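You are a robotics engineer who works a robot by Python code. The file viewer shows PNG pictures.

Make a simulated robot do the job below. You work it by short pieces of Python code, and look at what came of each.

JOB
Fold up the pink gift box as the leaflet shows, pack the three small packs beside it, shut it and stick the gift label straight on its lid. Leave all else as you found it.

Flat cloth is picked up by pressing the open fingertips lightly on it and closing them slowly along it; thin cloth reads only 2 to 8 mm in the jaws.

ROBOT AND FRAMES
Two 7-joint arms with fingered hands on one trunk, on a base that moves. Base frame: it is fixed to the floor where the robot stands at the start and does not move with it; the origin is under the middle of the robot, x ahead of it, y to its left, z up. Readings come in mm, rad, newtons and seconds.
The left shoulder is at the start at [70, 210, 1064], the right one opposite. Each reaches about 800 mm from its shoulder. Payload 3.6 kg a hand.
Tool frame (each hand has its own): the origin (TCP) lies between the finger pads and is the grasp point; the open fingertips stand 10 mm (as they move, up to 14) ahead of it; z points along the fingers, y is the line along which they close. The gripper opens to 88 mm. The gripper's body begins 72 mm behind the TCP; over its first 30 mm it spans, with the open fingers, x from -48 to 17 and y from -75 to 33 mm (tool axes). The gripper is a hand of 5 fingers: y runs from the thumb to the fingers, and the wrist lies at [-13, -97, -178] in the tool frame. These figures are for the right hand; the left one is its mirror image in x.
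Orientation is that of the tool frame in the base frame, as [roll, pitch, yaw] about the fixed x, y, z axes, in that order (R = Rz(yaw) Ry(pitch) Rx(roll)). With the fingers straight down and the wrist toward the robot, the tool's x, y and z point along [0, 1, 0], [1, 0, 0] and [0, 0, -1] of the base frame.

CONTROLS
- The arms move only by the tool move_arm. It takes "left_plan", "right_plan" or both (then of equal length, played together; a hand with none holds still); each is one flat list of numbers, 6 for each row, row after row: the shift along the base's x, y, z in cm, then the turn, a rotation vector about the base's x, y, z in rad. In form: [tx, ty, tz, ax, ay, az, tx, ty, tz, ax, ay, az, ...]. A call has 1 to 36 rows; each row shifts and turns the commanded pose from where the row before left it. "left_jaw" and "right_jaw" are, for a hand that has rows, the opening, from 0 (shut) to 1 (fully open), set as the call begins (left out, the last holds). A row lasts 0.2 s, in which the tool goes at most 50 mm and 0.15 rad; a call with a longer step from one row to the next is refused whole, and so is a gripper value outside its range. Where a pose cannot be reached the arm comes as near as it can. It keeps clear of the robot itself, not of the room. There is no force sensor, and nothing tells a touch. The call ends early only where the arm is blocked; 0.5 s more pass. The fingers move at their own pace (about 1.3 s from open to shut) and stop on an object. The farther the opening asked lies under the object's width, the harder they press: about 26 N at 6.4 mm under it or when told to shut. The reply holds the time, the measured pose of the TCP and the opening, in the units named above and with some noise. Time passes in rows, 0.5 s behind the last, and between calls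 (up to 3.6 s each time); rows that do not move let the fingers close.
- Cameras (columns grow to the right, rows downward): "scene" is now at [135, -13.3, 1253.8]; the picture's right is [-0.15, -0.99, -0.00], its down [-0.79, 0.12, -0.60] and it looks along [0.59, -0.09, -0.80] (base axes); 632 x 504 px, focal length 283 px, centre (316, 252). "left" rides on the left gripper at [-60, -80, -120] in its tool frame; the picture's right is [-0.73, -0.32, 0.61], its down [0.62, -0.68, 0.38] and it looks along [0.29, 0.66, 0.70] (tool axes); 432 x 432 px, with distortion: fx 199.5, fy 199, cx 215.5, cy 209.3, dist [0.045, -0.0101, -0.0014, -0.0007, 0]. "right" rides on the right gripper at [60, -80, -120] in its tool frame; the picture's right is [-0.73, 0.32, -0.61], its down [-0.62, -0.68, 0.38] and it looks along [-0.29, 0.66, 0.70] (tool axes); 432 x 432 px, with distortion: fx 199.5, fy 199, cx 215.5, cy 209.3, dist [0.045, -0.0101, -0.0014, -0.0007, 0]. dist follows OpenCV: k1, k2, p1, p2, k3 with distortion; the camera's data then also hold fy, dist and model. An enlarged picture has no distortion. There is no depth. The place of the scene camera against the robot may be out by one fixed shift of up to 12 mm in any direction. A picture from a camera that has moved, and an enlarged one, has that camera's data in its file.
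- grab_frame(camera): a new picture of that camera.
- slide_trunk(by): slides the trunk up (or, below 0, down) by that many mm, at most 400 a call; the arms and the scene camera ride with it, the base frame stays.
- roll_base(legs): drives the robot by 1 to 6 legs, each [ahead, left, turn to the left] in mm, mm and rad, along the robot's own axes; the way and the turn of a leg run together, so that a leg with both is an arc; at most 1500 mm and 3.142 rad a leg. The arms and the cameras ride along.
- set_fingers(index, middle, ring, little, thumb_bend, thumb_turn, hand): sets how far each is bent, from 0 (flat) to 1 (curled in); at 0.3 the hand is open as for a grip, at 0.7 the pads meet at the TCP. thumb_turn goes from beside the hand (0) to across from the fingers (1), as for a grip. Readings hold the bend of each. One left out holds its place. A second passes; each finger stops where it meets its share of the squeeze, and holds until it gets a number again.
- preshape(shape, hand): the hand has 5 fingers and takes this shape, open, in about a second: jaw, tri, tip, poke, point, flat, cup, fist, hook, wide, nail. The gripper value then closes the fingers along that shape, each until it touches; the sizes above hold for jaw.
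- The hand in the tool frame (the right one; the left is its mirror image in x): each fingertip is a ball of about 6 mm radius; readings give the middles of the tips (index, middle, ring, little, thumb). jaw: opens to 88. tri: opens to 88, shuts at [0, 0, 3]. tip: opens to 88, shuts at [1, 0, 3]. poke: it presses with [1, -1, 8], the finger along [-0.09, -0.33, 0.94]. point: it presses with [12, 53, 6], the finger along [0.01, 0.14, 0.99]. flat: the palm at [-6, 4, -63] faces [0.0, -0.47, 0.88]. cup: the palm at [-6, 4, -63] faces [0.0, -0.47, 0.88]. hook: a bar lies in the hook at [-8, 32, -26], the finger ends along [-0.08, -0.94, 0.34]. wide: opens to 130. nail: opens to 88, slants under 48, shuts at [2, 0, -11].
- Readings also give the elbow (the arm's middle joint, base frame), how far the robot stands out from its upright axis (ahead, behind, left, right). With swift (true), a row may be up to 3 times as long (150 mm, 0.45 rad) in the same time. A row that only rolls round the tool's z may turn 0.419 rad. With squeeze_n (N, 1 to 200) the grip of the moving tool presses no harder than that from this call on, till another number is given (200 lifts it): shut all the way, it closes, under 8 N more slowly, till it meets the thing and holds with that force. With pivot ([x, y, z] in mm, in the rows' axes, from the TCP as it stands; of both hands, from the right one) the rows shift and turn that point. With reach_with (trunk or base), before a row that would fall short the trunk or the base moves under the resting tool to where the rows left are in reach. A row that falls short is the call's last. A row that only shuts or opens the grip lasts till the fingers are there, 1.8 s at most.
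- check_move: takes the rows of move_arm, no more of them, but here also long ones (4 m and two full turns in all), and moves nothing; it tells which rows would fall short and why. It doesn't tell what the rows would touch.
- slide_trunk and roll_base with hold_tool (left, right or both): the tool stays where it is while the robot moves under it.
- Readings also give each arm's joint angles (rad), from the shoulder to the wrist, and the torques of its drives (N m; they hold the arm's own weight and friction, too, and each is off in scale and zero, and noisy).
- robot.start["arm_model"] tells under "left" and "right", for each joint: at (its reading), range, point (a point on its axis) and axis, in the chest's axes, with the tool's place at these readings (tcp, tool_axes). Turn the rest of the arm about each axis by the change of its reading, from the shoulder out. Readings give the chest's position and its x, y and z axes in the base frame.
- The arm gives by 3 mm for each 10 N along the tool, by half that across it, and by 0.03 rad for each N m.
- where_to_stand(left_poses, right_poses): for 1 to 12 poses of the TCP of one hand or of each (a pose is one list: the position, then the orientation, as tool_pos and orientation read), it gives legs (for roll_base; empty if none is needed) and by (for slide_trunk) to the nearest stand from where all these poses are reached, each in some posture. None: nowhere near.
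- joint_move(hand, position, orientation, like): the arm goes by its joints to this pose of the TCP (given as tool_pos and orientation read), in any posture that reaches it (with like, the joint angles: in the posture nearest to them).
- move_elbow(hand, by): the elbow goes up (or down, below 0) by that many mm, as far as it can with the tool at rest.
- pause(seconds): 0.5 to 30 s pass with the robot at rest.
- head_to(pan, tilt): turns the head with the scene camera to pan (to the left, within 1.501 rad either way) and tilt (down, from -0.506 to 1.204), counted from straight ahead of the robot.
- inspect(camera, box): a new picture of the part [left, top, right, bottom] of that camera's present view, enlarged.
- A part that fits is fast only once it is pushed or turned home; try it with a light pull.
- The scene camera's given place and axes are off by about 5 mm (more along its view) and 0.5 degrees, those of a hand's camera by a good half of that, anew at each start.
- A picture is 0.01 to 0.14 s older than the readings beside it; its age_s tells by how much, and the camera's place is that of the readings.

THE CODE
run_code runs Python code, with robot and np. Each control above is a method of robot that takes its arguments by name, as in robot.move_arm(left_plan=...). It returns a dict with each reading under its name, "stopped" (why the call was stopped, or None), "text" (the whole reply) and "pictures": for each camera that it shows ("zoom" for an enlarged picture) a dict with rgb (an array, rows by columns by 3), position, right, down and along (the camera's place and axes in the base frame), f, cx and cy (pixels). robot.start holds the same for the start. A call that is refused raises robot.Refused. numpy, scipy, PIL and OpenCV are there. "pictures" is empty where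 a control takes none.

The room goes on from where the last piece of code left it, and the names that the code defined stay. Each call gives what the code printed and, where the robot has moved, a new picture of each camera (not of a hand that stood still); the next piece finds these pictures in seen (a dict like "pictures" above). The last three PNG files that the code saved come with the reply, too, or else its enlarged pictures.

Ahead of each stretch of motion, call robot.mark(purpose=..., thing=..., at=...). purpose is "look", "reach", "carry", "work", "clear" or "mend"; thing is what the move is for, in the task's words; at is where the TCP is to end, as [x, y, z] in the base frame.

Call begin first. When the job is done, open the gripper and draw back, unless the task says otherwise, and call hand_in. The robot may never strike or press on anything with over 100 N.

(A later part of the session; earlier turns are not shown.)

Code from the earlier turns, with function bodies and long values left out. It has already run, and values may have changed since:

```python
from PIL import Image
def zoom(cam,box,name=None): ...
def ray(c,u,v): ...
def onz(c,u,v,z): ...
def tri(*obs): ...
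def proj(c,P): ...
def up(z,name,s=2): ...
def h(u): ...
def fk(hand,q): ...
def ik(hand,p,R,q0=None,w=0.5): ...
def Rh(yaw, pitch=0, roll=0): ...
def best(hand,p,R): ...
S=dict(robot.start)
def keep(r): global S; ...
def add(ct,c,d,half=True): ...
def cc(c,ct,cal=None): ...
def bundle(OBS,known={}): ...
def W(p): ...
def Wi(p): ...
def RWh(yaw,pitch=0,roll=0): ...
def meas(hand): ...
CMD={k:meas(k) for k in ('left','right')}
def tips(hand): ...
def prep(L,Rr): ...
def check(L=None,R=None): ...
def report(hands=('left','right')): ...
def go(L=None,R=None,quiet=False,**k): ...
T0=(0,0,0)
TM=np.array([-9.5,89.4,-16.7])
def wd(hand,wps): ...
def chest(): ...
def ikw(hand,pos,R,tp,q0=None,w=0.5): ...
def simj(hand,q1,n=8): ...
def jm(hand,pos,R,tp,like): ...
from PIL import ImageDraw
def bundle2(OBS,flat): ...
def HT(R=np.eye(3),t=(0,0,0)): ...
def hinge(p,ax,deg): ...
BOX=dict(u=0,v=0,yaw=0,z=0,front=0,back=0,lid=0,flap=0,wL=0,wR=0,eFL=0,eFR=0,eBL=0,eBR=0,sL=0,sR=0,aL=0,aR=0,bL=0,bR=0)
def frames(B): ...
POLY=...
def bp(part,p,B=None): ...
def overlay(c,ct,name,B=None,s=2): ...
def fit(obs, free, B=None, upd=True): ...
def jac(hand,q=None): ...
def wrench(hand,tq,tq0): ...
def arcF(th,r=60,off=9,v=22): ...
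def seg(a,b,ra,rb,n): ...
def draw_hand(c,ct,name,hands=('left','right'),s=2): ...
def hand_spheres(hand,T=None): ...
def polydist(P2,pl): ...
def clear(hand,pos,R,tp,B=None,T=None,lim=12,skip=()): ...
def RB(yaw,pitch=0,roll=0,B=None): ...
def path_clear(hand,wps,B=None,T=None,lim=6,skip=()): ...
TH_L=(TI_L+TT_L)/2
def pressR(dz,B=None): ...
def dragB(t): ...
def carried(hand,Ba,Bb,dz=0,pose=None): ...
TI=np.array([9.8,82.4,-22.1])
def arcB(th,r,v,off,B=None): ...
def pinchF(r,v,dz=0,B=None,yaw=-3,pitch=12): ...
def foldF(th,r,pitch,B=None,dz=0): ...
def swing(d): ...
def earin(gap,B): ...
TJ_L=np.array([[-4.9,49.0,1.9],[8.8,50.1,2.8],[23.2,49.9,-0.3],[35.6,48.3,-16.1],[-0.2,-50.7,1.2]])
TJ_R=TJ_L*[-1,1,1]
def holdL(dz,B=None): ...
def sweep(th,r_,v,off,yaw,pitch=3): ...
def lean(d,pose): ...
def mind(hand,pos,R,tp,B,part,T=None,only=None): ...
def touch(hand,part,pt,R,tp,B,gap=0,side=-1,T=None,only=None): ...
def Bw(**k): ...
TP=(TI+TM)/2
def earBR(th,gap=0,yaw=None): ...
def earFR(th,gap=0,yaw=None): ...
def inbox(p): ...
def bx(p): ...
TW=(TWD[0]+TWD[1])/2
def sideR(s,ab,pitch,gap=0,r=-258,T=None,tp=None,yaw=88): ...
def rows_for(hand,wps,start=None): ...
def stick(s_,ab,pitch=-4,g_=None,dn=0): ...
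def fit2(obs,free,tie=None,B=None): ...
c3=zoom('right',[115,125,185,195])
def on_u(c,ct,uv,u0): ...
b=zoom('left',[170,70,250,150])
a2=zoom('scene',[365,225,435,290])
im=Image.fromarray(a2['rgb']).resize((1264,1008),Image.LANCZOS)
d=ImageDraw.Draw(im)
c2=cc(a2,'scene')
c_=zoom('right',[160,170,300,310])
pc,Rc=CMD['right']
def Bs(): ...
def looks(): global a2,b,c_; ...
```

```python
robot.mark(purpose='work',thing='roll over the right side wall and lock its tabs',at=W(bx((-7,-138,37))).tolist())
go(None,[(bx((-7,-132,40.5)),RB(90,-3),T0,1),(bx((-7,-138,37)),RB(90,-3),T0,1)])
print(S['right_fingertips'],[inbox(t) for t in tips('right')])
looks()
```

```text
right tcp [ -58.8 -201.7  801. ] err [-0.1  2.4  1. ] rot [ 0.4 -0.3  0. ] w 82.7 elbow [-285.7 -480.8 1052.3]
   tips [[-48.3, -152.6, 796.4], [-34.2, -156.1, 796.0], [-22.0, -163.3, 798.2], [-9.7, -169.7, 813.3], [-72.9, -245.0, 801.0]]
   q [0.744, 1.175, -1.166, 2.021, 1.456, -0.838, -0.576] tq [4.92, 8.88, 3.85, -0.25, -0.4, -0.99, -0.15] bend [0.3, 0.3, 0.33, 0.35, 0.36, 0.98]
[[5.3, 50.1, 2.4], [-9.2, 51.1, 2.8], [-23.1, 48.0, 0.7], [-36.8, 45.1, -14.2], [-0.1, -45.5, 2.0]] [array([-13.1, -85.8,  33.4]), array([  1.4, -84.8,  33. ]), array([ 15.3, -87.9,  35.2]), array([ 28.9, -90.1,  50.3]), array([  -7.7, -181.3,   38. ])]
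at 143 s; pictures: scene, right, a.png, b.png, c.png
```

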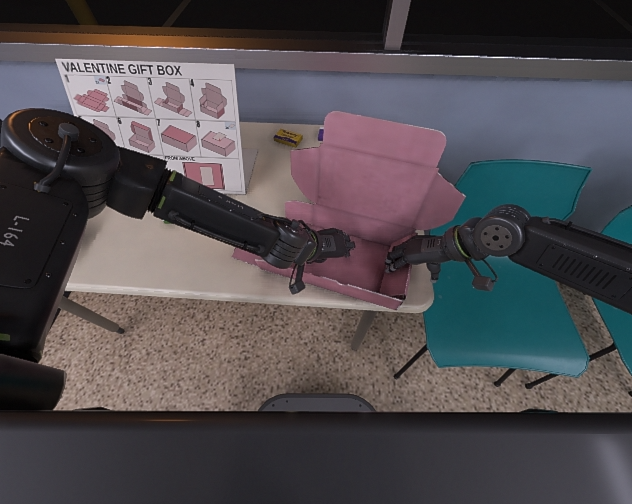

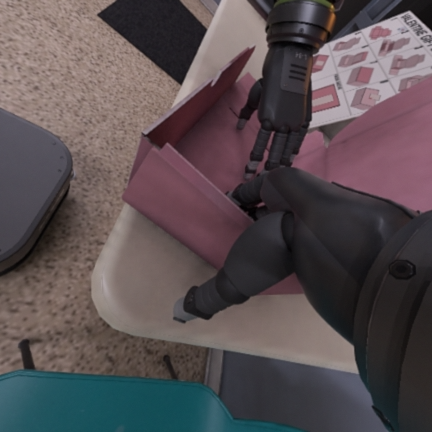

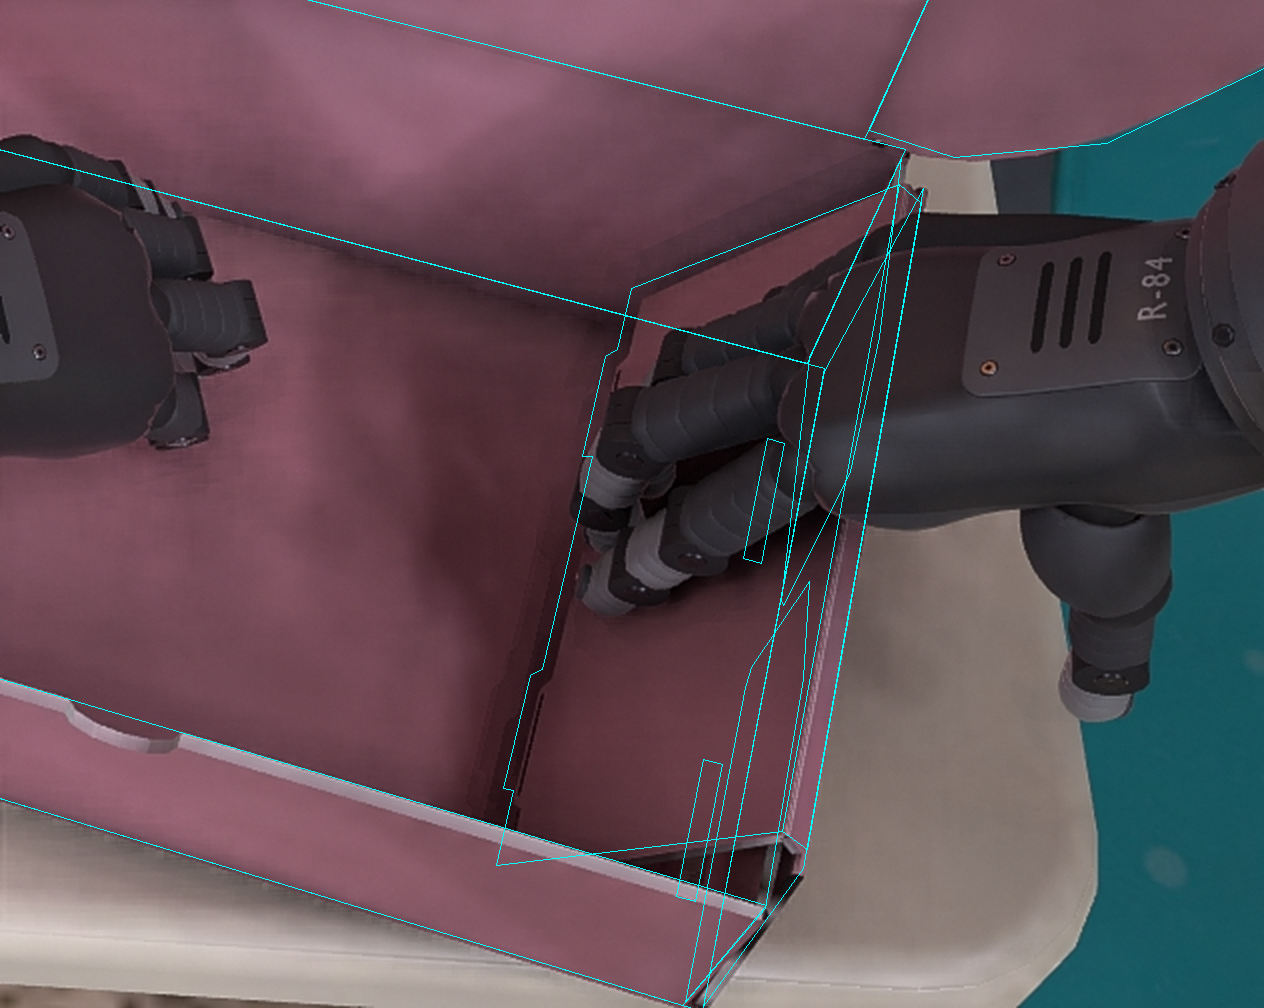

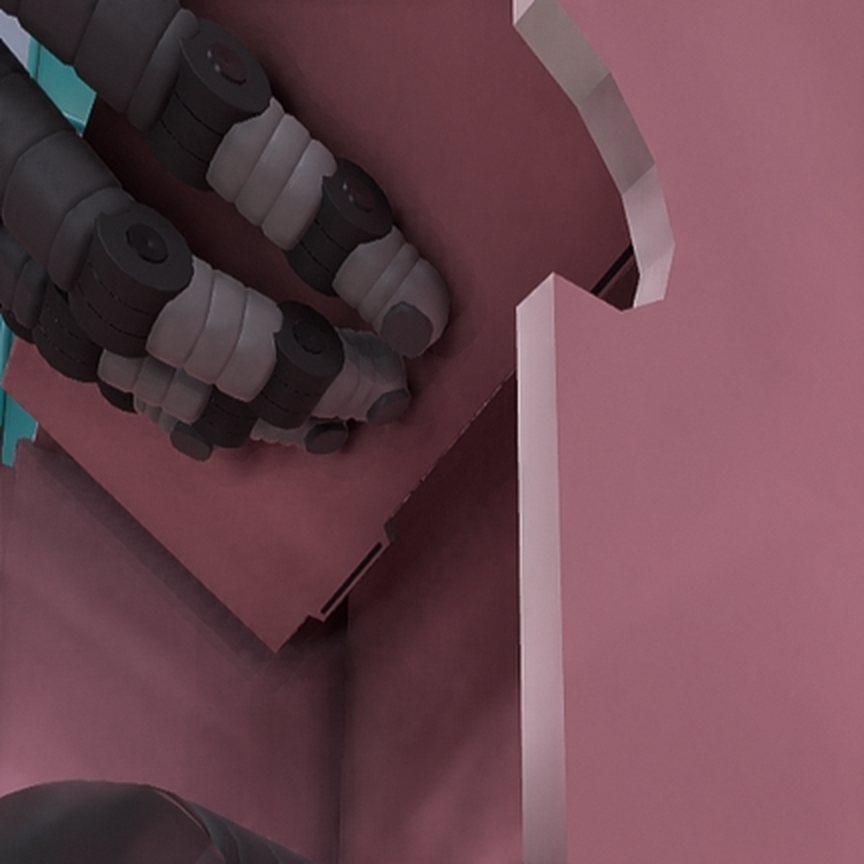

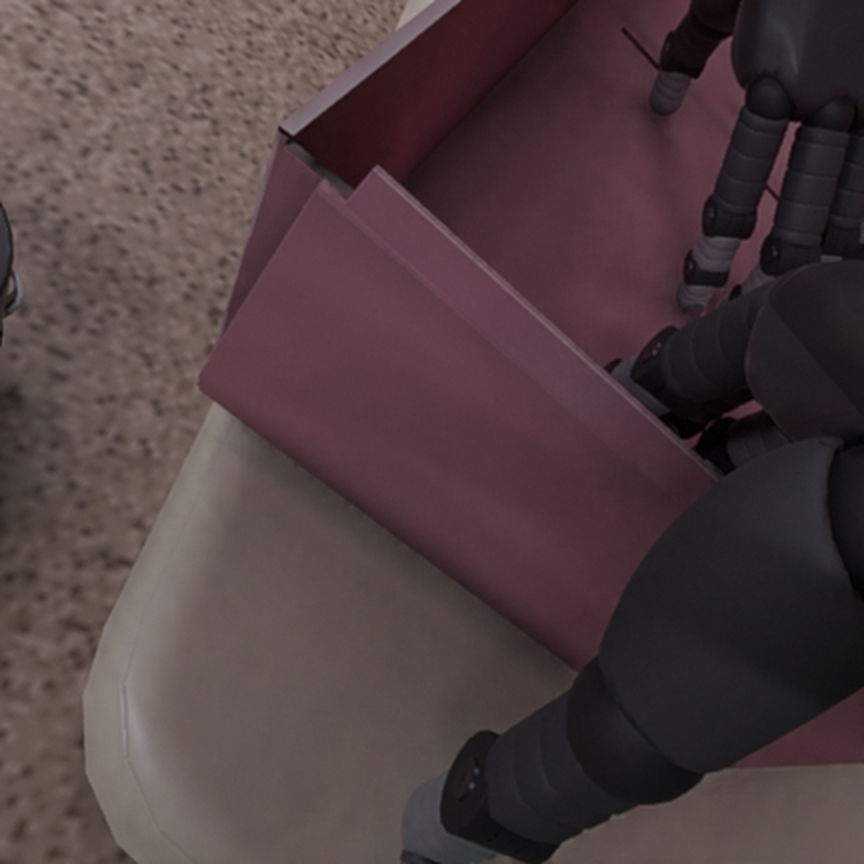

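```python
pc,Rc=CMD['right']
go(None,[(Wi(pc),Rc,T0,1)],right_jaw=0.42,quiet=True); print(S['t'],S['right_fingertips'])
report(('right',)); print([inbox(t) for t in tips('right')])
looks()
```

```text
150.2 [[4.9, 47.9, 2.5], [-8.9, 48.8, 2.8], [-22.9, 46.7, -0.1], [-35.2, 39.6, -11.6], [-0.1, -35.5, 4.5]]
right tcp [ -58.9 -201.5  800.8] err [-0.2  2.5  0.8] rot [ 0.4 -0.3  0. ] w 82.6 elbow [-285.7 -480.8 1052.3]
   tips [[-48.7, -154.7, 796.2], [-35.3, -158.1, 795.9], [-22.6, -164.3, 798.9], [-13.0, -174.4, 810.7], [-69.9, -235.5, 797.9]]
   q [0.744, 1.175, -1.166, 2.021, 1.457, -0.838, -0.578] tq [5.63, 9.36, 3.74, -0.25, -0.54, -1.16, -0.15] bend [0.32, 0.31, 0.33, 0.4, 0.36, 0.99]
[array([-12.8, -87.9,  33.2]), array([  1. , -87.1,  32.9]), array([ 15. , -89. ,  35.9]), array([ 27.2, -95.6,  47.7]), array([  -7.8, -171.4,   34.9])]
at 152 s; pictures: scene, a.png, b.png, c.png
```

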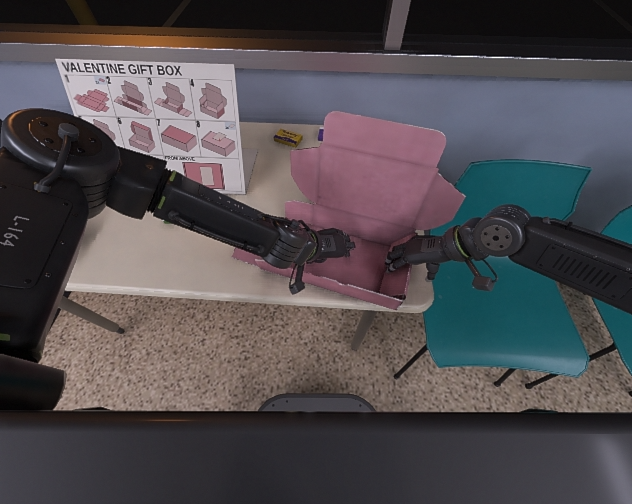

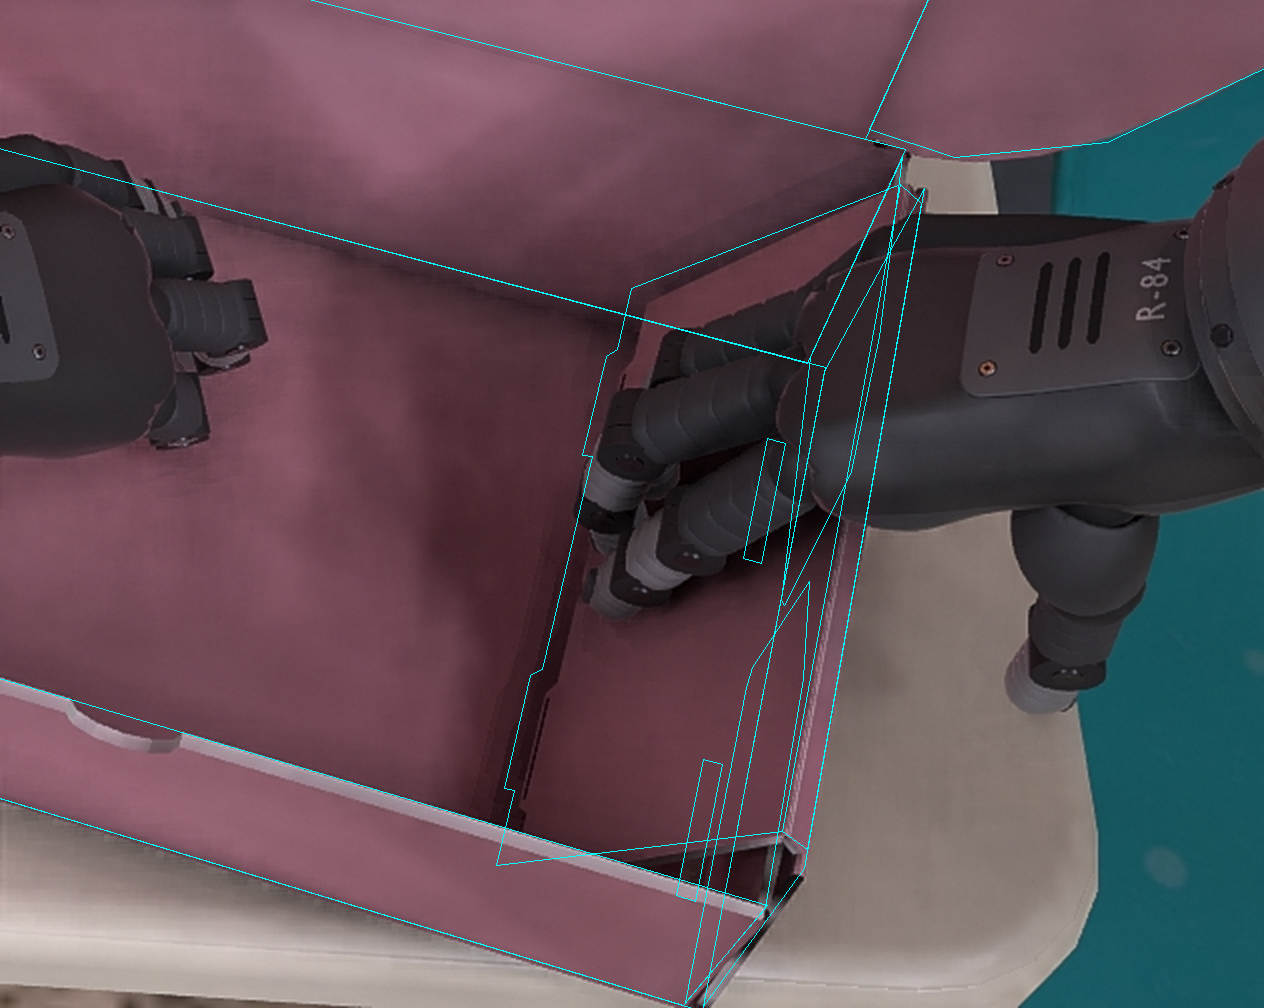

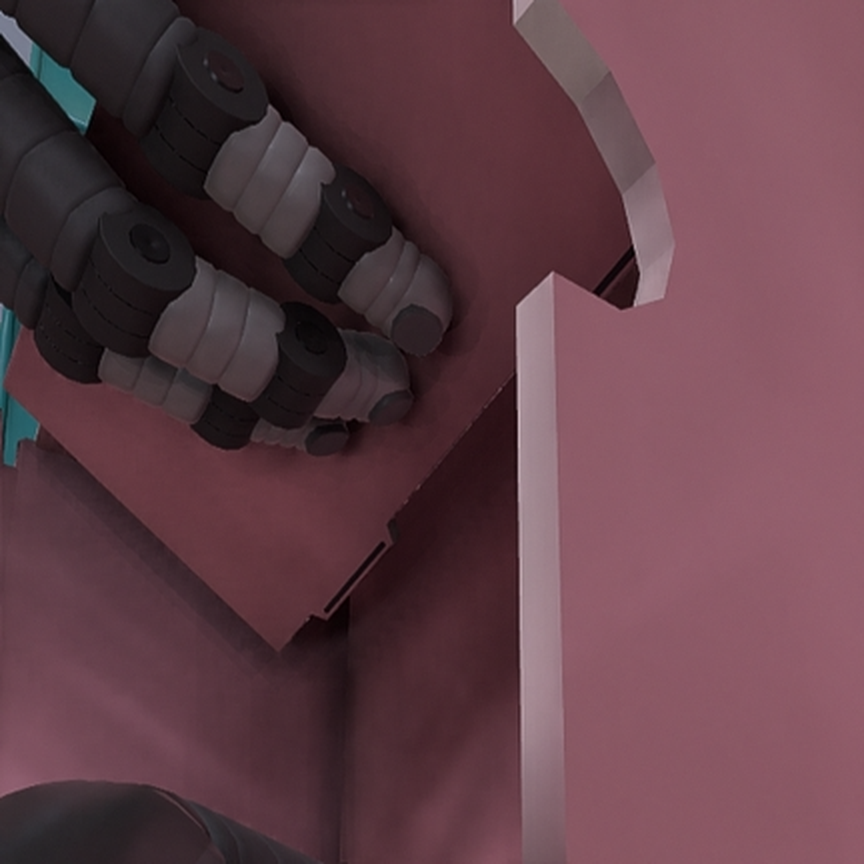

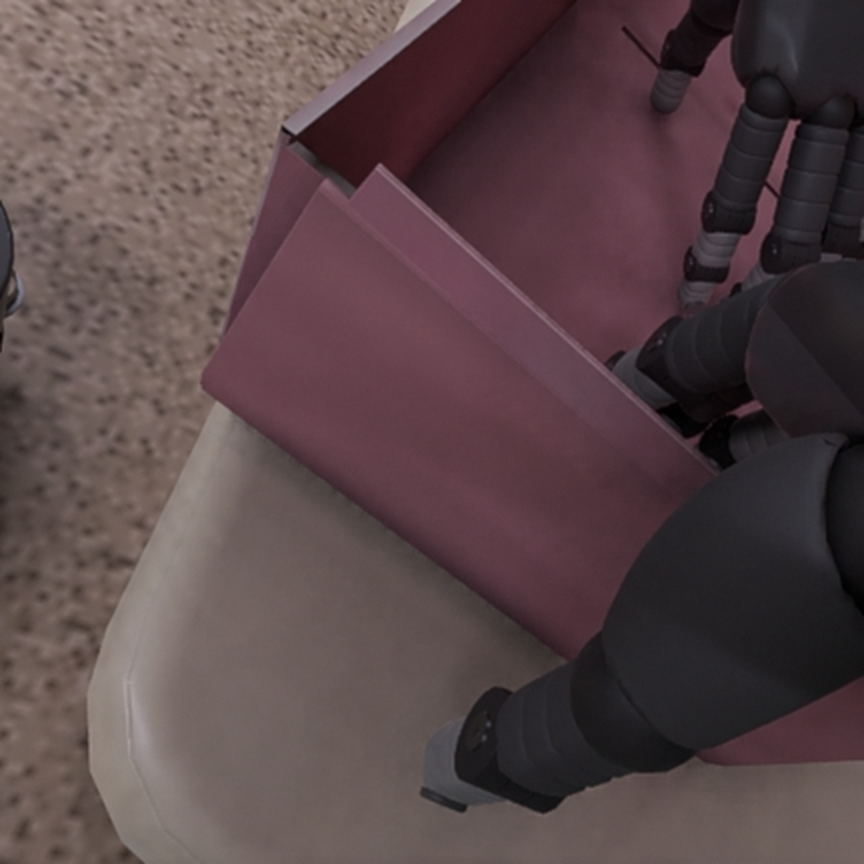

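```python
a3=zoom('scene',[388,282,414,303]); up(a3,'a.png')
a4=zoom('scene',[398,221,424,242]); up(a4,'b.png')
b=zoom('left',[130,50,190,130]); up(b,'c.png')
pl,Rl=meas('left'); print(clear('left',Wi(pl),Rl,T0,lim=25,skip=('base','table')))
print(wrench('right',S['right_joint torques'],[7.6, 6.6, 6.0, 1.7, 0.15, 0.3, -0.12]).round(2).tolist())
```

```text
{}
[2.39, 5.4, 4.18, 0.26, -0.05, 0.07]
at 156 s; pictures: a.png, b.png, c.png
```

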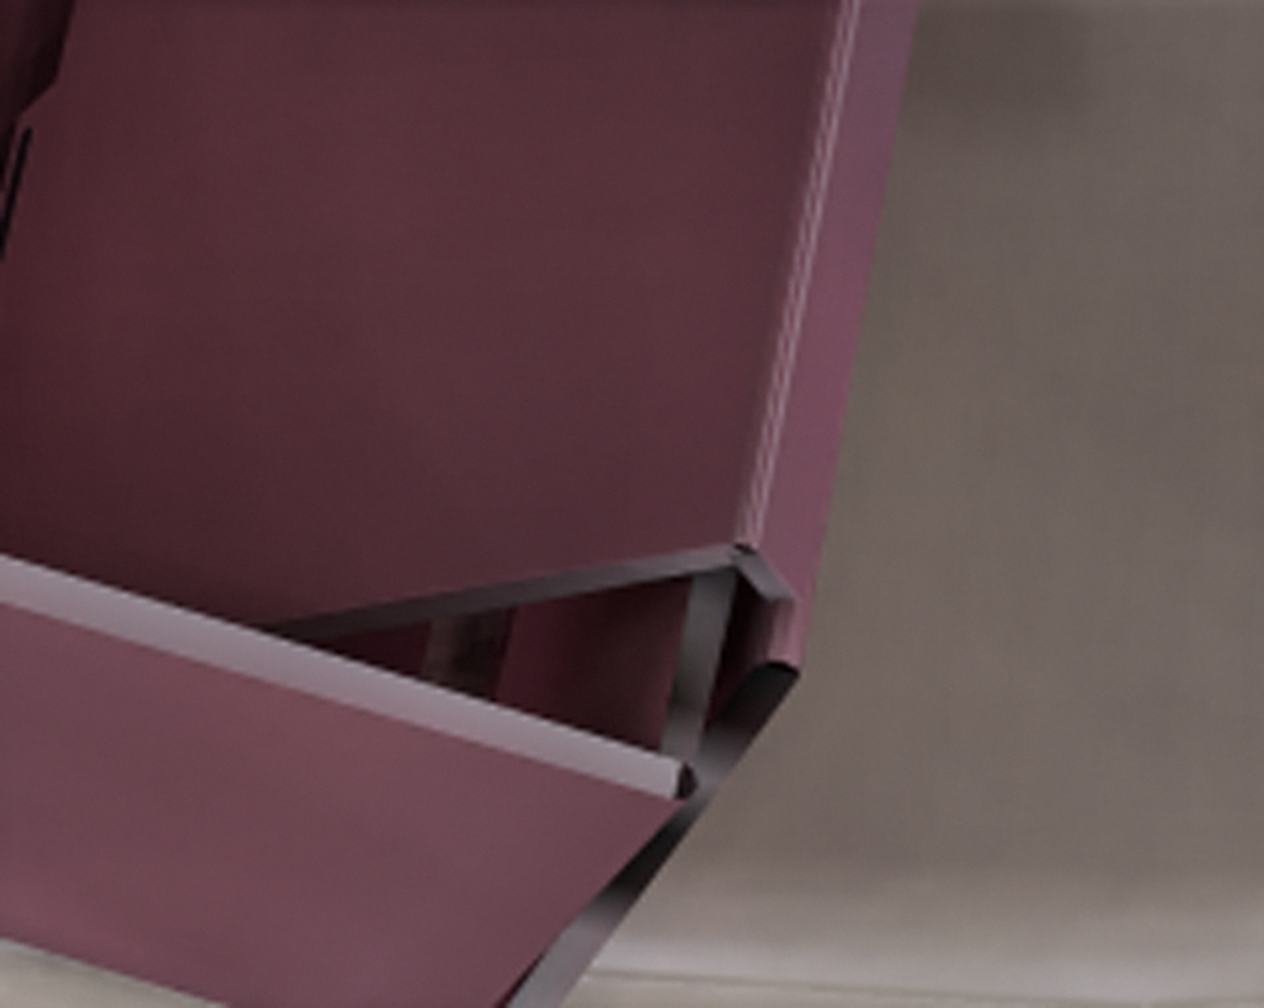

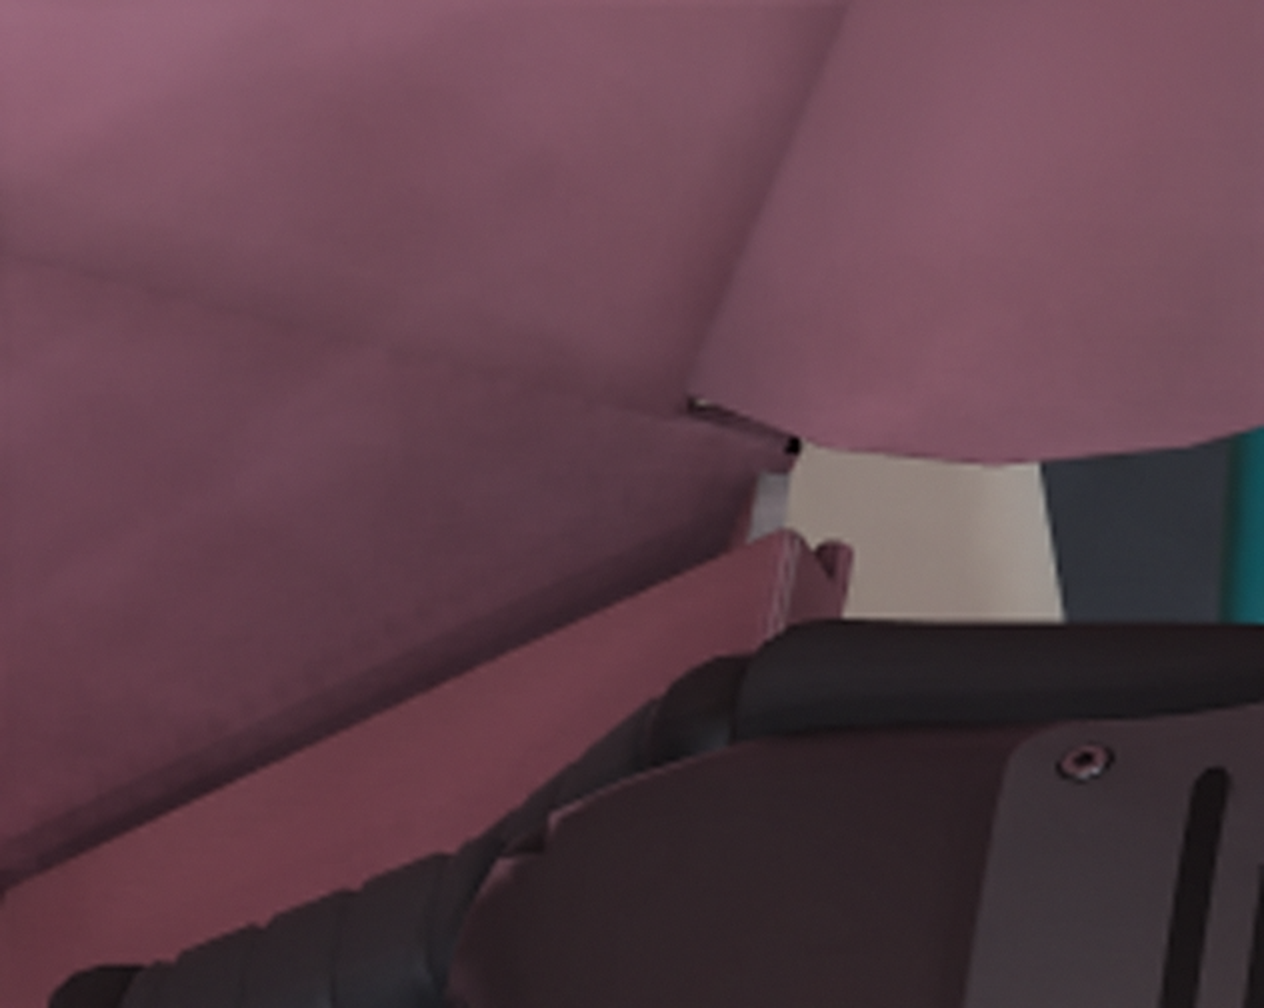

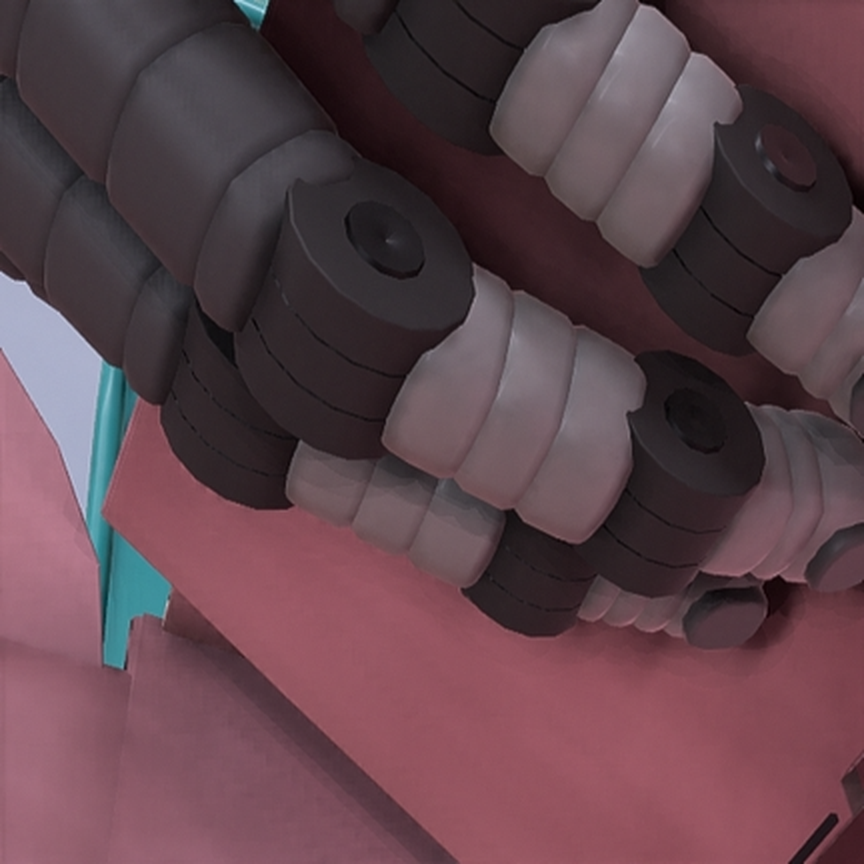

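```python
go(None,[(bx((-7,-122,36)),RB(90,-3),T0,5)],right_jaw=0.0,quiet=True); print(S['t'],S['right_fingertips'])
r=keep(robot.pause(seconds=2.0))
report(('right',)); print(S['right_fingertips'],[inbox(t) for t in tips('right')])
looks()
```

```text
159.7 [[4.6, 41.9, 4.3], [-9.5, 46.0, 3.9], [-23.1, 40.2, -0.6], [-35.2, 39.6, -11.6], [-0.1, -35.5, 4.5]]
right tcp [ -53.8 -189.3  799.2] err [-0.1 -0.5  0.2] rot [ 0.1 -0.1 -0.1] w 78.6 elbow [-276.1 -475.4 1044.8]
   tips [[-45.2, -148.3, 792.8], [-30.5, -148.8, 793.0], [-19.4, -158.3, 797.8], [-7.9, -162.1, 808.9], [-64.9, -223.3, 796.5]]
   q [0.756, 1.124, -1.171, 2.012, 1.408, -0.86, -0.524] tq [7.6, 5.67, 5.56, 1.83, 0.07, 0.22, -0.07] bend [0.36, 0.34, 0.4, 0.4, 0.36, 0.99]
[[4.6, 41.9, 4.3], [-9.5, 46.0, 3.9], [-23.1, 40.2, -0.6], [-35.2, 39.6, -11.6], [-0.1, -35.5, 4.5]] [array([-11.5, -80.9,  29.8]), array([  2.6, -76.8,  30. ]), array([ 16.2, -82.3,  34.8]), array([ 28.3, -82.4,  45.9]), array([  -6.8, -158.2,   33.5])]
at 164 s; pictures: scene, right, a.png, b.png, c.png
```

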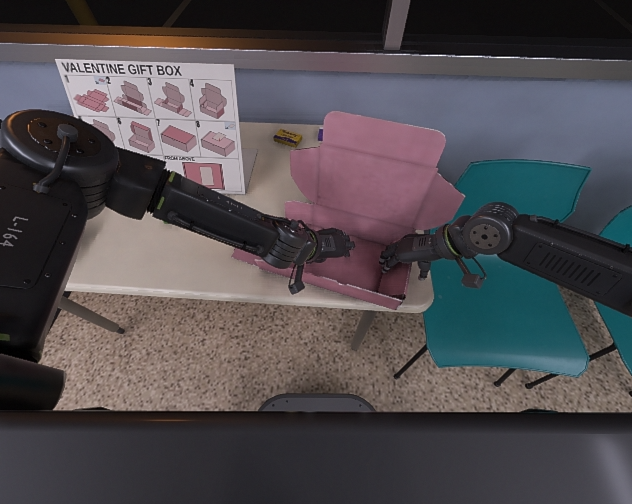

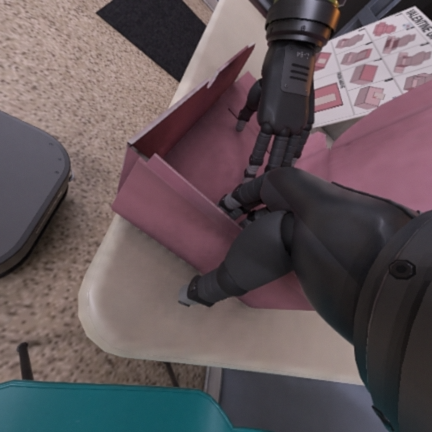

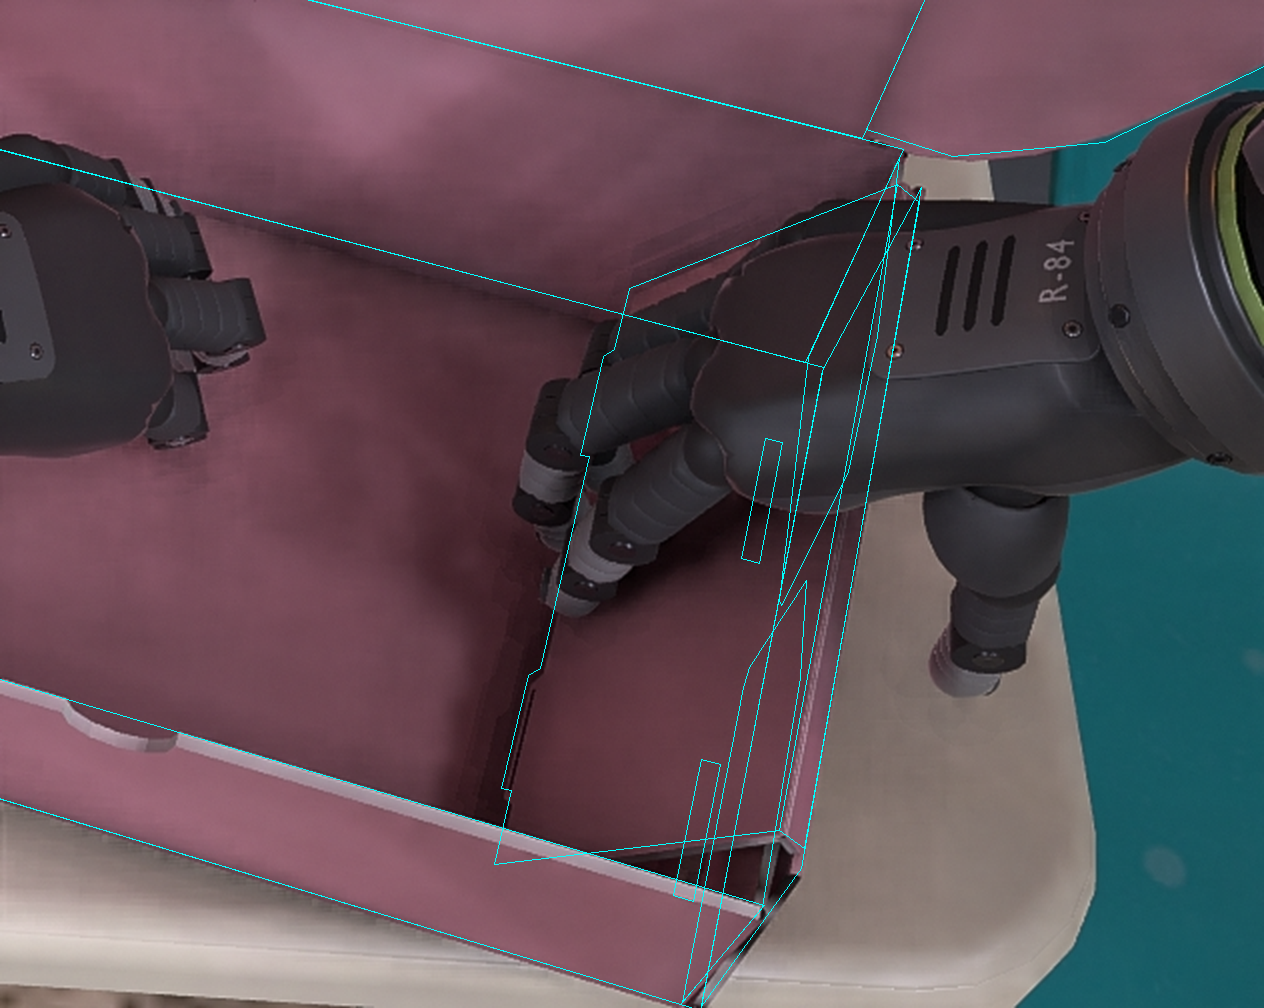

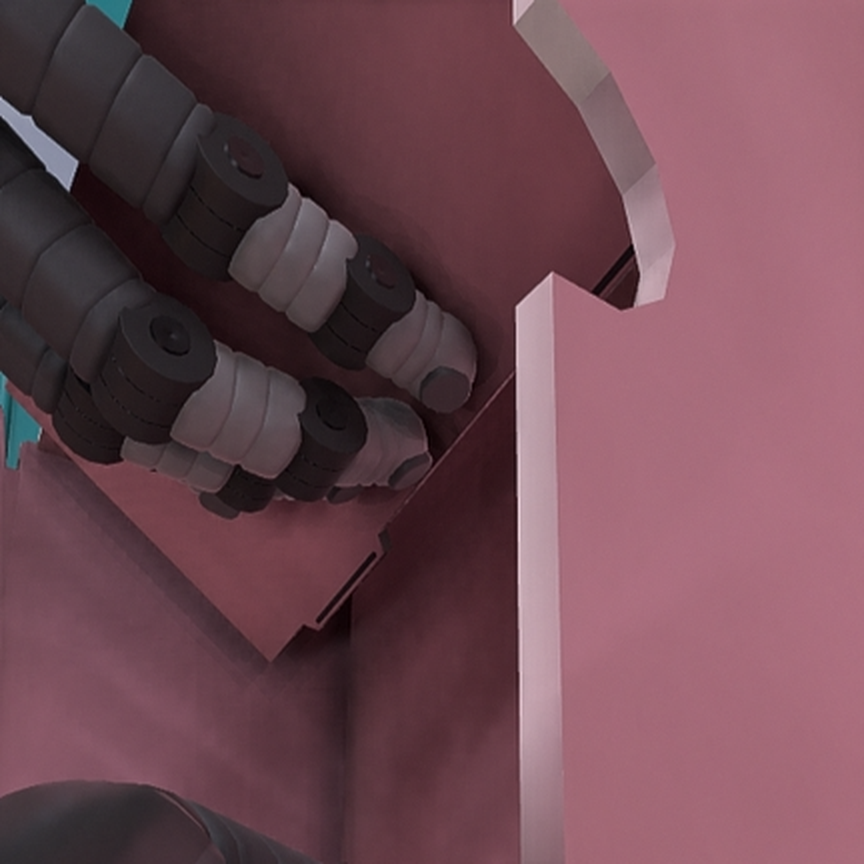

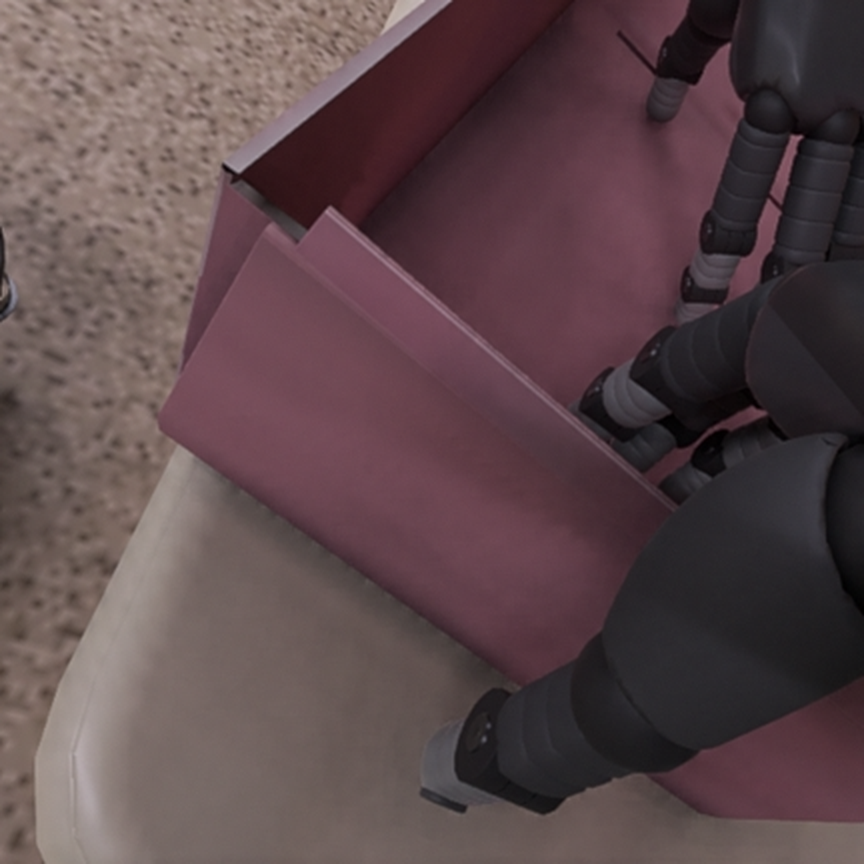

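```python
print(r['text'][:1200])
pc,Rc=CMD['right']
r=go(None,[(Wi(pc),Rc,T0,1)],right_jaw=0.0); print(S['t'],S['right_fingertips'])
print([inbox(t) for t in tips('right')])
looks()
```

```text
t: 161.9
left_tool_pos: [596.0, -464.9, 772.4]
left_orientation: [3.112, -0.353, 0.456]
left_grip_width: 75.2
left_shape: jaw
left_bend: [0.36, 0.3, 0.3, 0.31, 0.38, 0.97]
left_fingertips: [[-5.1, 43.4, 3.6], [9.5, 49.8, 3.2], [23.3, 50.0, 1.3], [36.5, 47.4, -16.4], [-1.1, -46.9, 1.2]]
left_joint angles: [1.545, 0.319, -2.258, 1.824, 0.295, -0.522, 0.977]
left_joint torques: [7.85, 2.21, -2.53, -0.67, 0.78, -0.66, -0.12]
left_elbow: [435.0, -177.8, 1126.0]
right_tool_pos: [574.7, -636.3, 799.2]
right_orientation: [-3.091, 0.002, 3.027]
right_grip_width: 78.6
right_shape: wide
right_bend: [0.36, 0.34, 0.4, 0.4, 0.36, 0.99]
right_fingertips: [[4.6, 41.9, 4.3], [-9.5, 46.0, 3.9], [-23.1, 40.2, -0.6], [-35.2, 39.6, -11.6], [-0.1, -35.5, 4.5]]
right_joint angles: [0.756, 1.124, -1.171, 2.012, 1.408, -0.86, -0.524]
right_joint torques: [7.6, 5.67, 5.56, 1.83, 0.07, 0.22, -0.07]
right_elbow: [414.5, -961.2, 1044.8]
trunk travel left (down, up): [-689.0, 251.0]
robot x, y, heading: [136.6, -531.5, 0.207]
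stands out: [511.0, 267.0, 353.0, 549.0]
chest position: [136.8, -531.7, 1152.0]
chest axes: [[0.9792, 0.2029, -0.0009], [-0.2029, 0.9792, 0.0012], [0.0011, -0.001, 1.0]]
head pan, tilt: [
right tcp [ -53.8 -189.3  799.2] err [-0.1 -0.5  0.2] rot [ 0.1 -0.1 -0.1] w 78.6 elbow [-276.1 -475.4 1044.8]
   tips [[-45.2, -148.3, 792.8], [-30.5, -148.8, 793.0], [-19.4, -158.3, 797.8], [-7.9, -162.1, 808.9], [-64.9, -223.3, 796.5]]
   q [0.756, 1.124, -1.171, 2.012, 1.408, -0.86, -0.524] tq [7.52, 5.96, 5.67, 1.84, 0.09, 0.18, -0.07] bend [0.36, 0.34, 0.4, 0.4, 0.36, 0.99]
166.5 [[4.6, 41.9, 4.3], [-9.5, 46.0, 3.9], [-23.1, 40.2, -0.6], [-35.2, 39.6, -11.6], [-0.1, -35.5, 4.5]]
[array([-11.5, -80.9,  29.8]), array([  2.6, -76.8,  30. ]), array([ 16.2, -82.3,  34.8]), array([ 28.3, -82.4,  45.9]), array([  -6.8, -158.2,   33.5])]
at 168 s; pictures: scene, a.png, b.png, c.png
```

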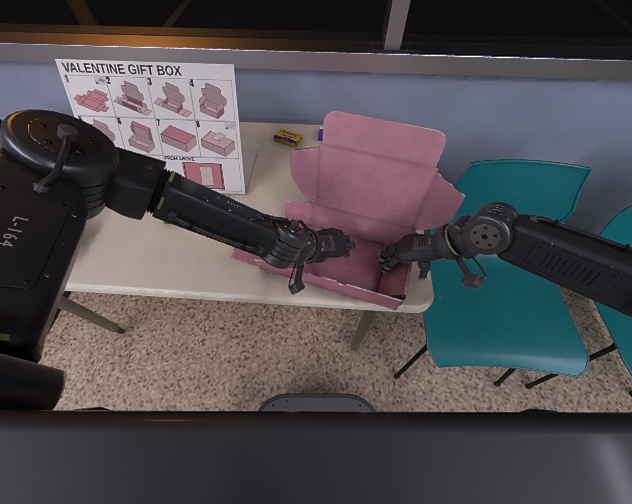

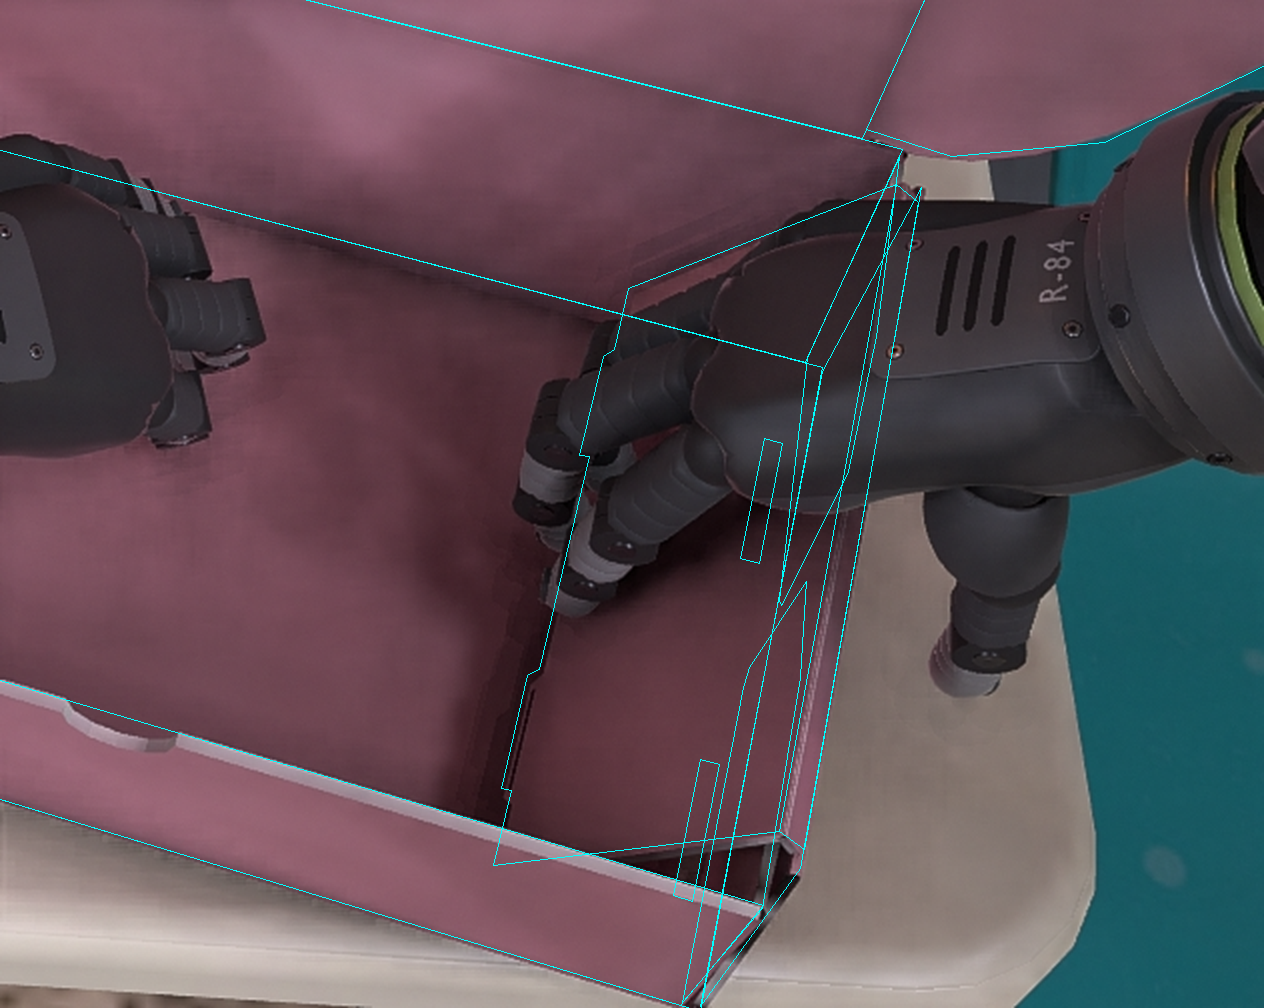

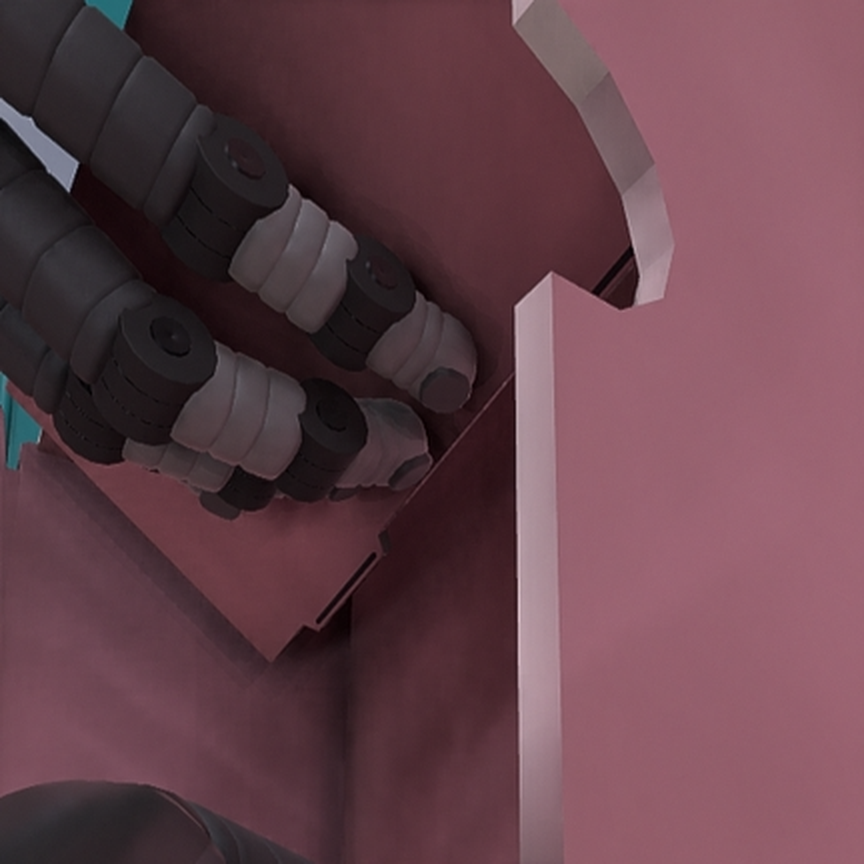

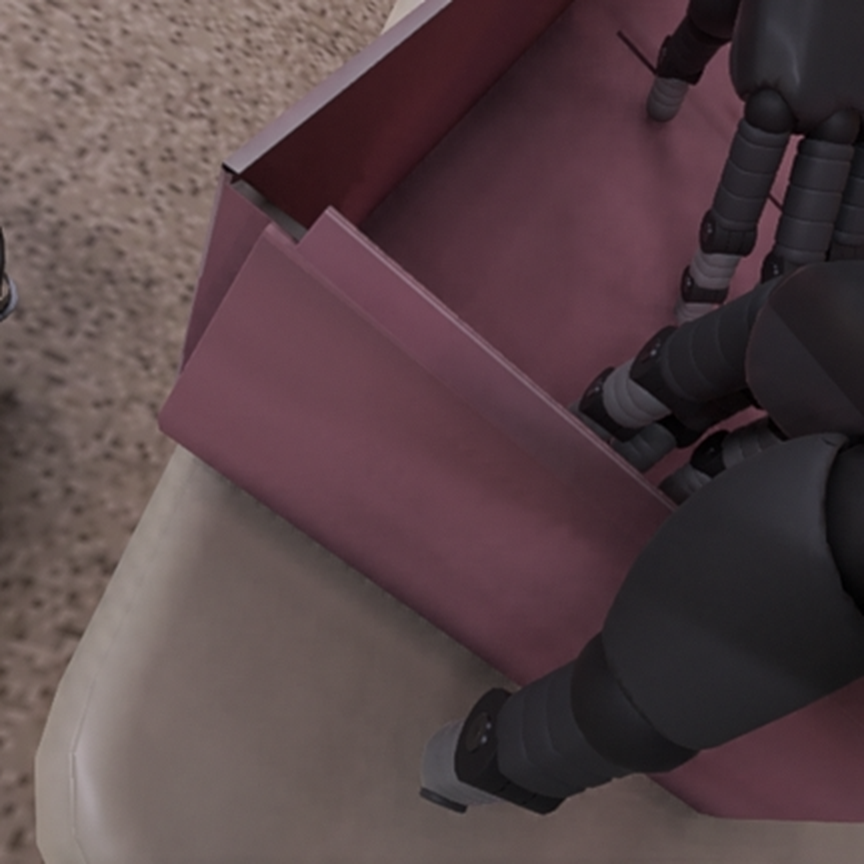

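```python
print(POLY); print(TI,TM,TP,TW,TJ_L,TJ_R,TH_L)
s_=robot.grab_frame(camera='scene')['pictures']['scene']; up(s_,'s.png')
a2=zoom('scene',[300,190,460,330]); up(a2,'a.png')
c_=robot.grab_frame(camera='right')['pictures']['right']; up(c_,'c.png')
```

```text
{'base': [(-81, -124.5), (-81, 124.5), (81, 124.5), (81, -124.5)], 'front': [(-81, -120.5), (-152, -120.5), (-152, 120.5), (-81, 120.5)], 'back': [(81, -120.5), (153, -120.5), (153, 120.5), (81, 120.5)], 'lid': [(153, -112), (309, -112), (309, 112), (153, 112)], 'flap': [(309, -107), (358, -107), (374, -90), (374, 90), (358, 107), (309, 107)], 'wL': [(156, 112), (160, 130), (182, 155), (221, 176), (279, 176), (303, 112)], 'eFL': [(-83, 120.5), (-83, 191), (-86, 194.5), (-134, 194.5), (-146.5, 168.5), (-150.5, 120.5)], 'eBL': [(83, 120.5), (83, 191), (86, 194.5), (134, 194.5), (146.5, 168.5), (150.5, 120.5)], 'sL': [(-80, 124.5), (-80, 197), (80, 197), (80, 124.5)], 'aL': [(-76, 197), (-76, 204), (76, 204), (76, 197)], 'bL': [(-76, 204), (-73, 274), (-56, 274), (-55, 277), (-28, 277), (-27, 274), (27, 274), (28, 277), (55, 277), (56, 274), (73, 274), (76, 204)], 'wR': [(156, -112), (160, -130), (182, -155), (221, -176), (279, -176), (303, -112)], 'eFR': [(-83, -120.5), (-83, -191), (-86, -194.5), (-134, -194.5), (-146.5, -168.5), (-150.5, -120.5)], 'eBR': [(83, -120.5), (83, -191), (86, -194.5), (134, -194.5), (146.5, -168.5), (150.5, -120.5)], 'sR': [(-80, -124.5), (-80, -197), (80, -197), (80, -124.5)], 'aR': [(-76, -197), (-76, -204), (76, -204), (76, -197)], 'bR': [(-76, -204), (-73, -274), (-56, -274), (-55, -277), (-28, -277), (-27, -274), (27, -274), (28, -277), (55, -277), (56, -274), (73, -274), (76, -204)]}
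[  9.8  82.4 -22.1] [ -9.5  89.4 -16.7] [  0.2  85.9 -19.4] [ -1.4  70.3 -11.5] [[ -4.9  49.    1.9]
 [  8.8  50.1   2.8]
 [ 23.2  49.9  -0.3]
 [ 35.6  48.3 -16.1]
 [ -0.2 -50.7   1.2]] [[  4.9  49.    1.9]
 [ -8.8  50.1   2.8]
 [-23.2  49.9  -0.3]
 [-35.6  48.3 -16.1]
 [  0.2 -50.7   1.2]] [-2.6 -0.9  1.5]
at 172 s; pictures: s.png, a.png, c.png
```

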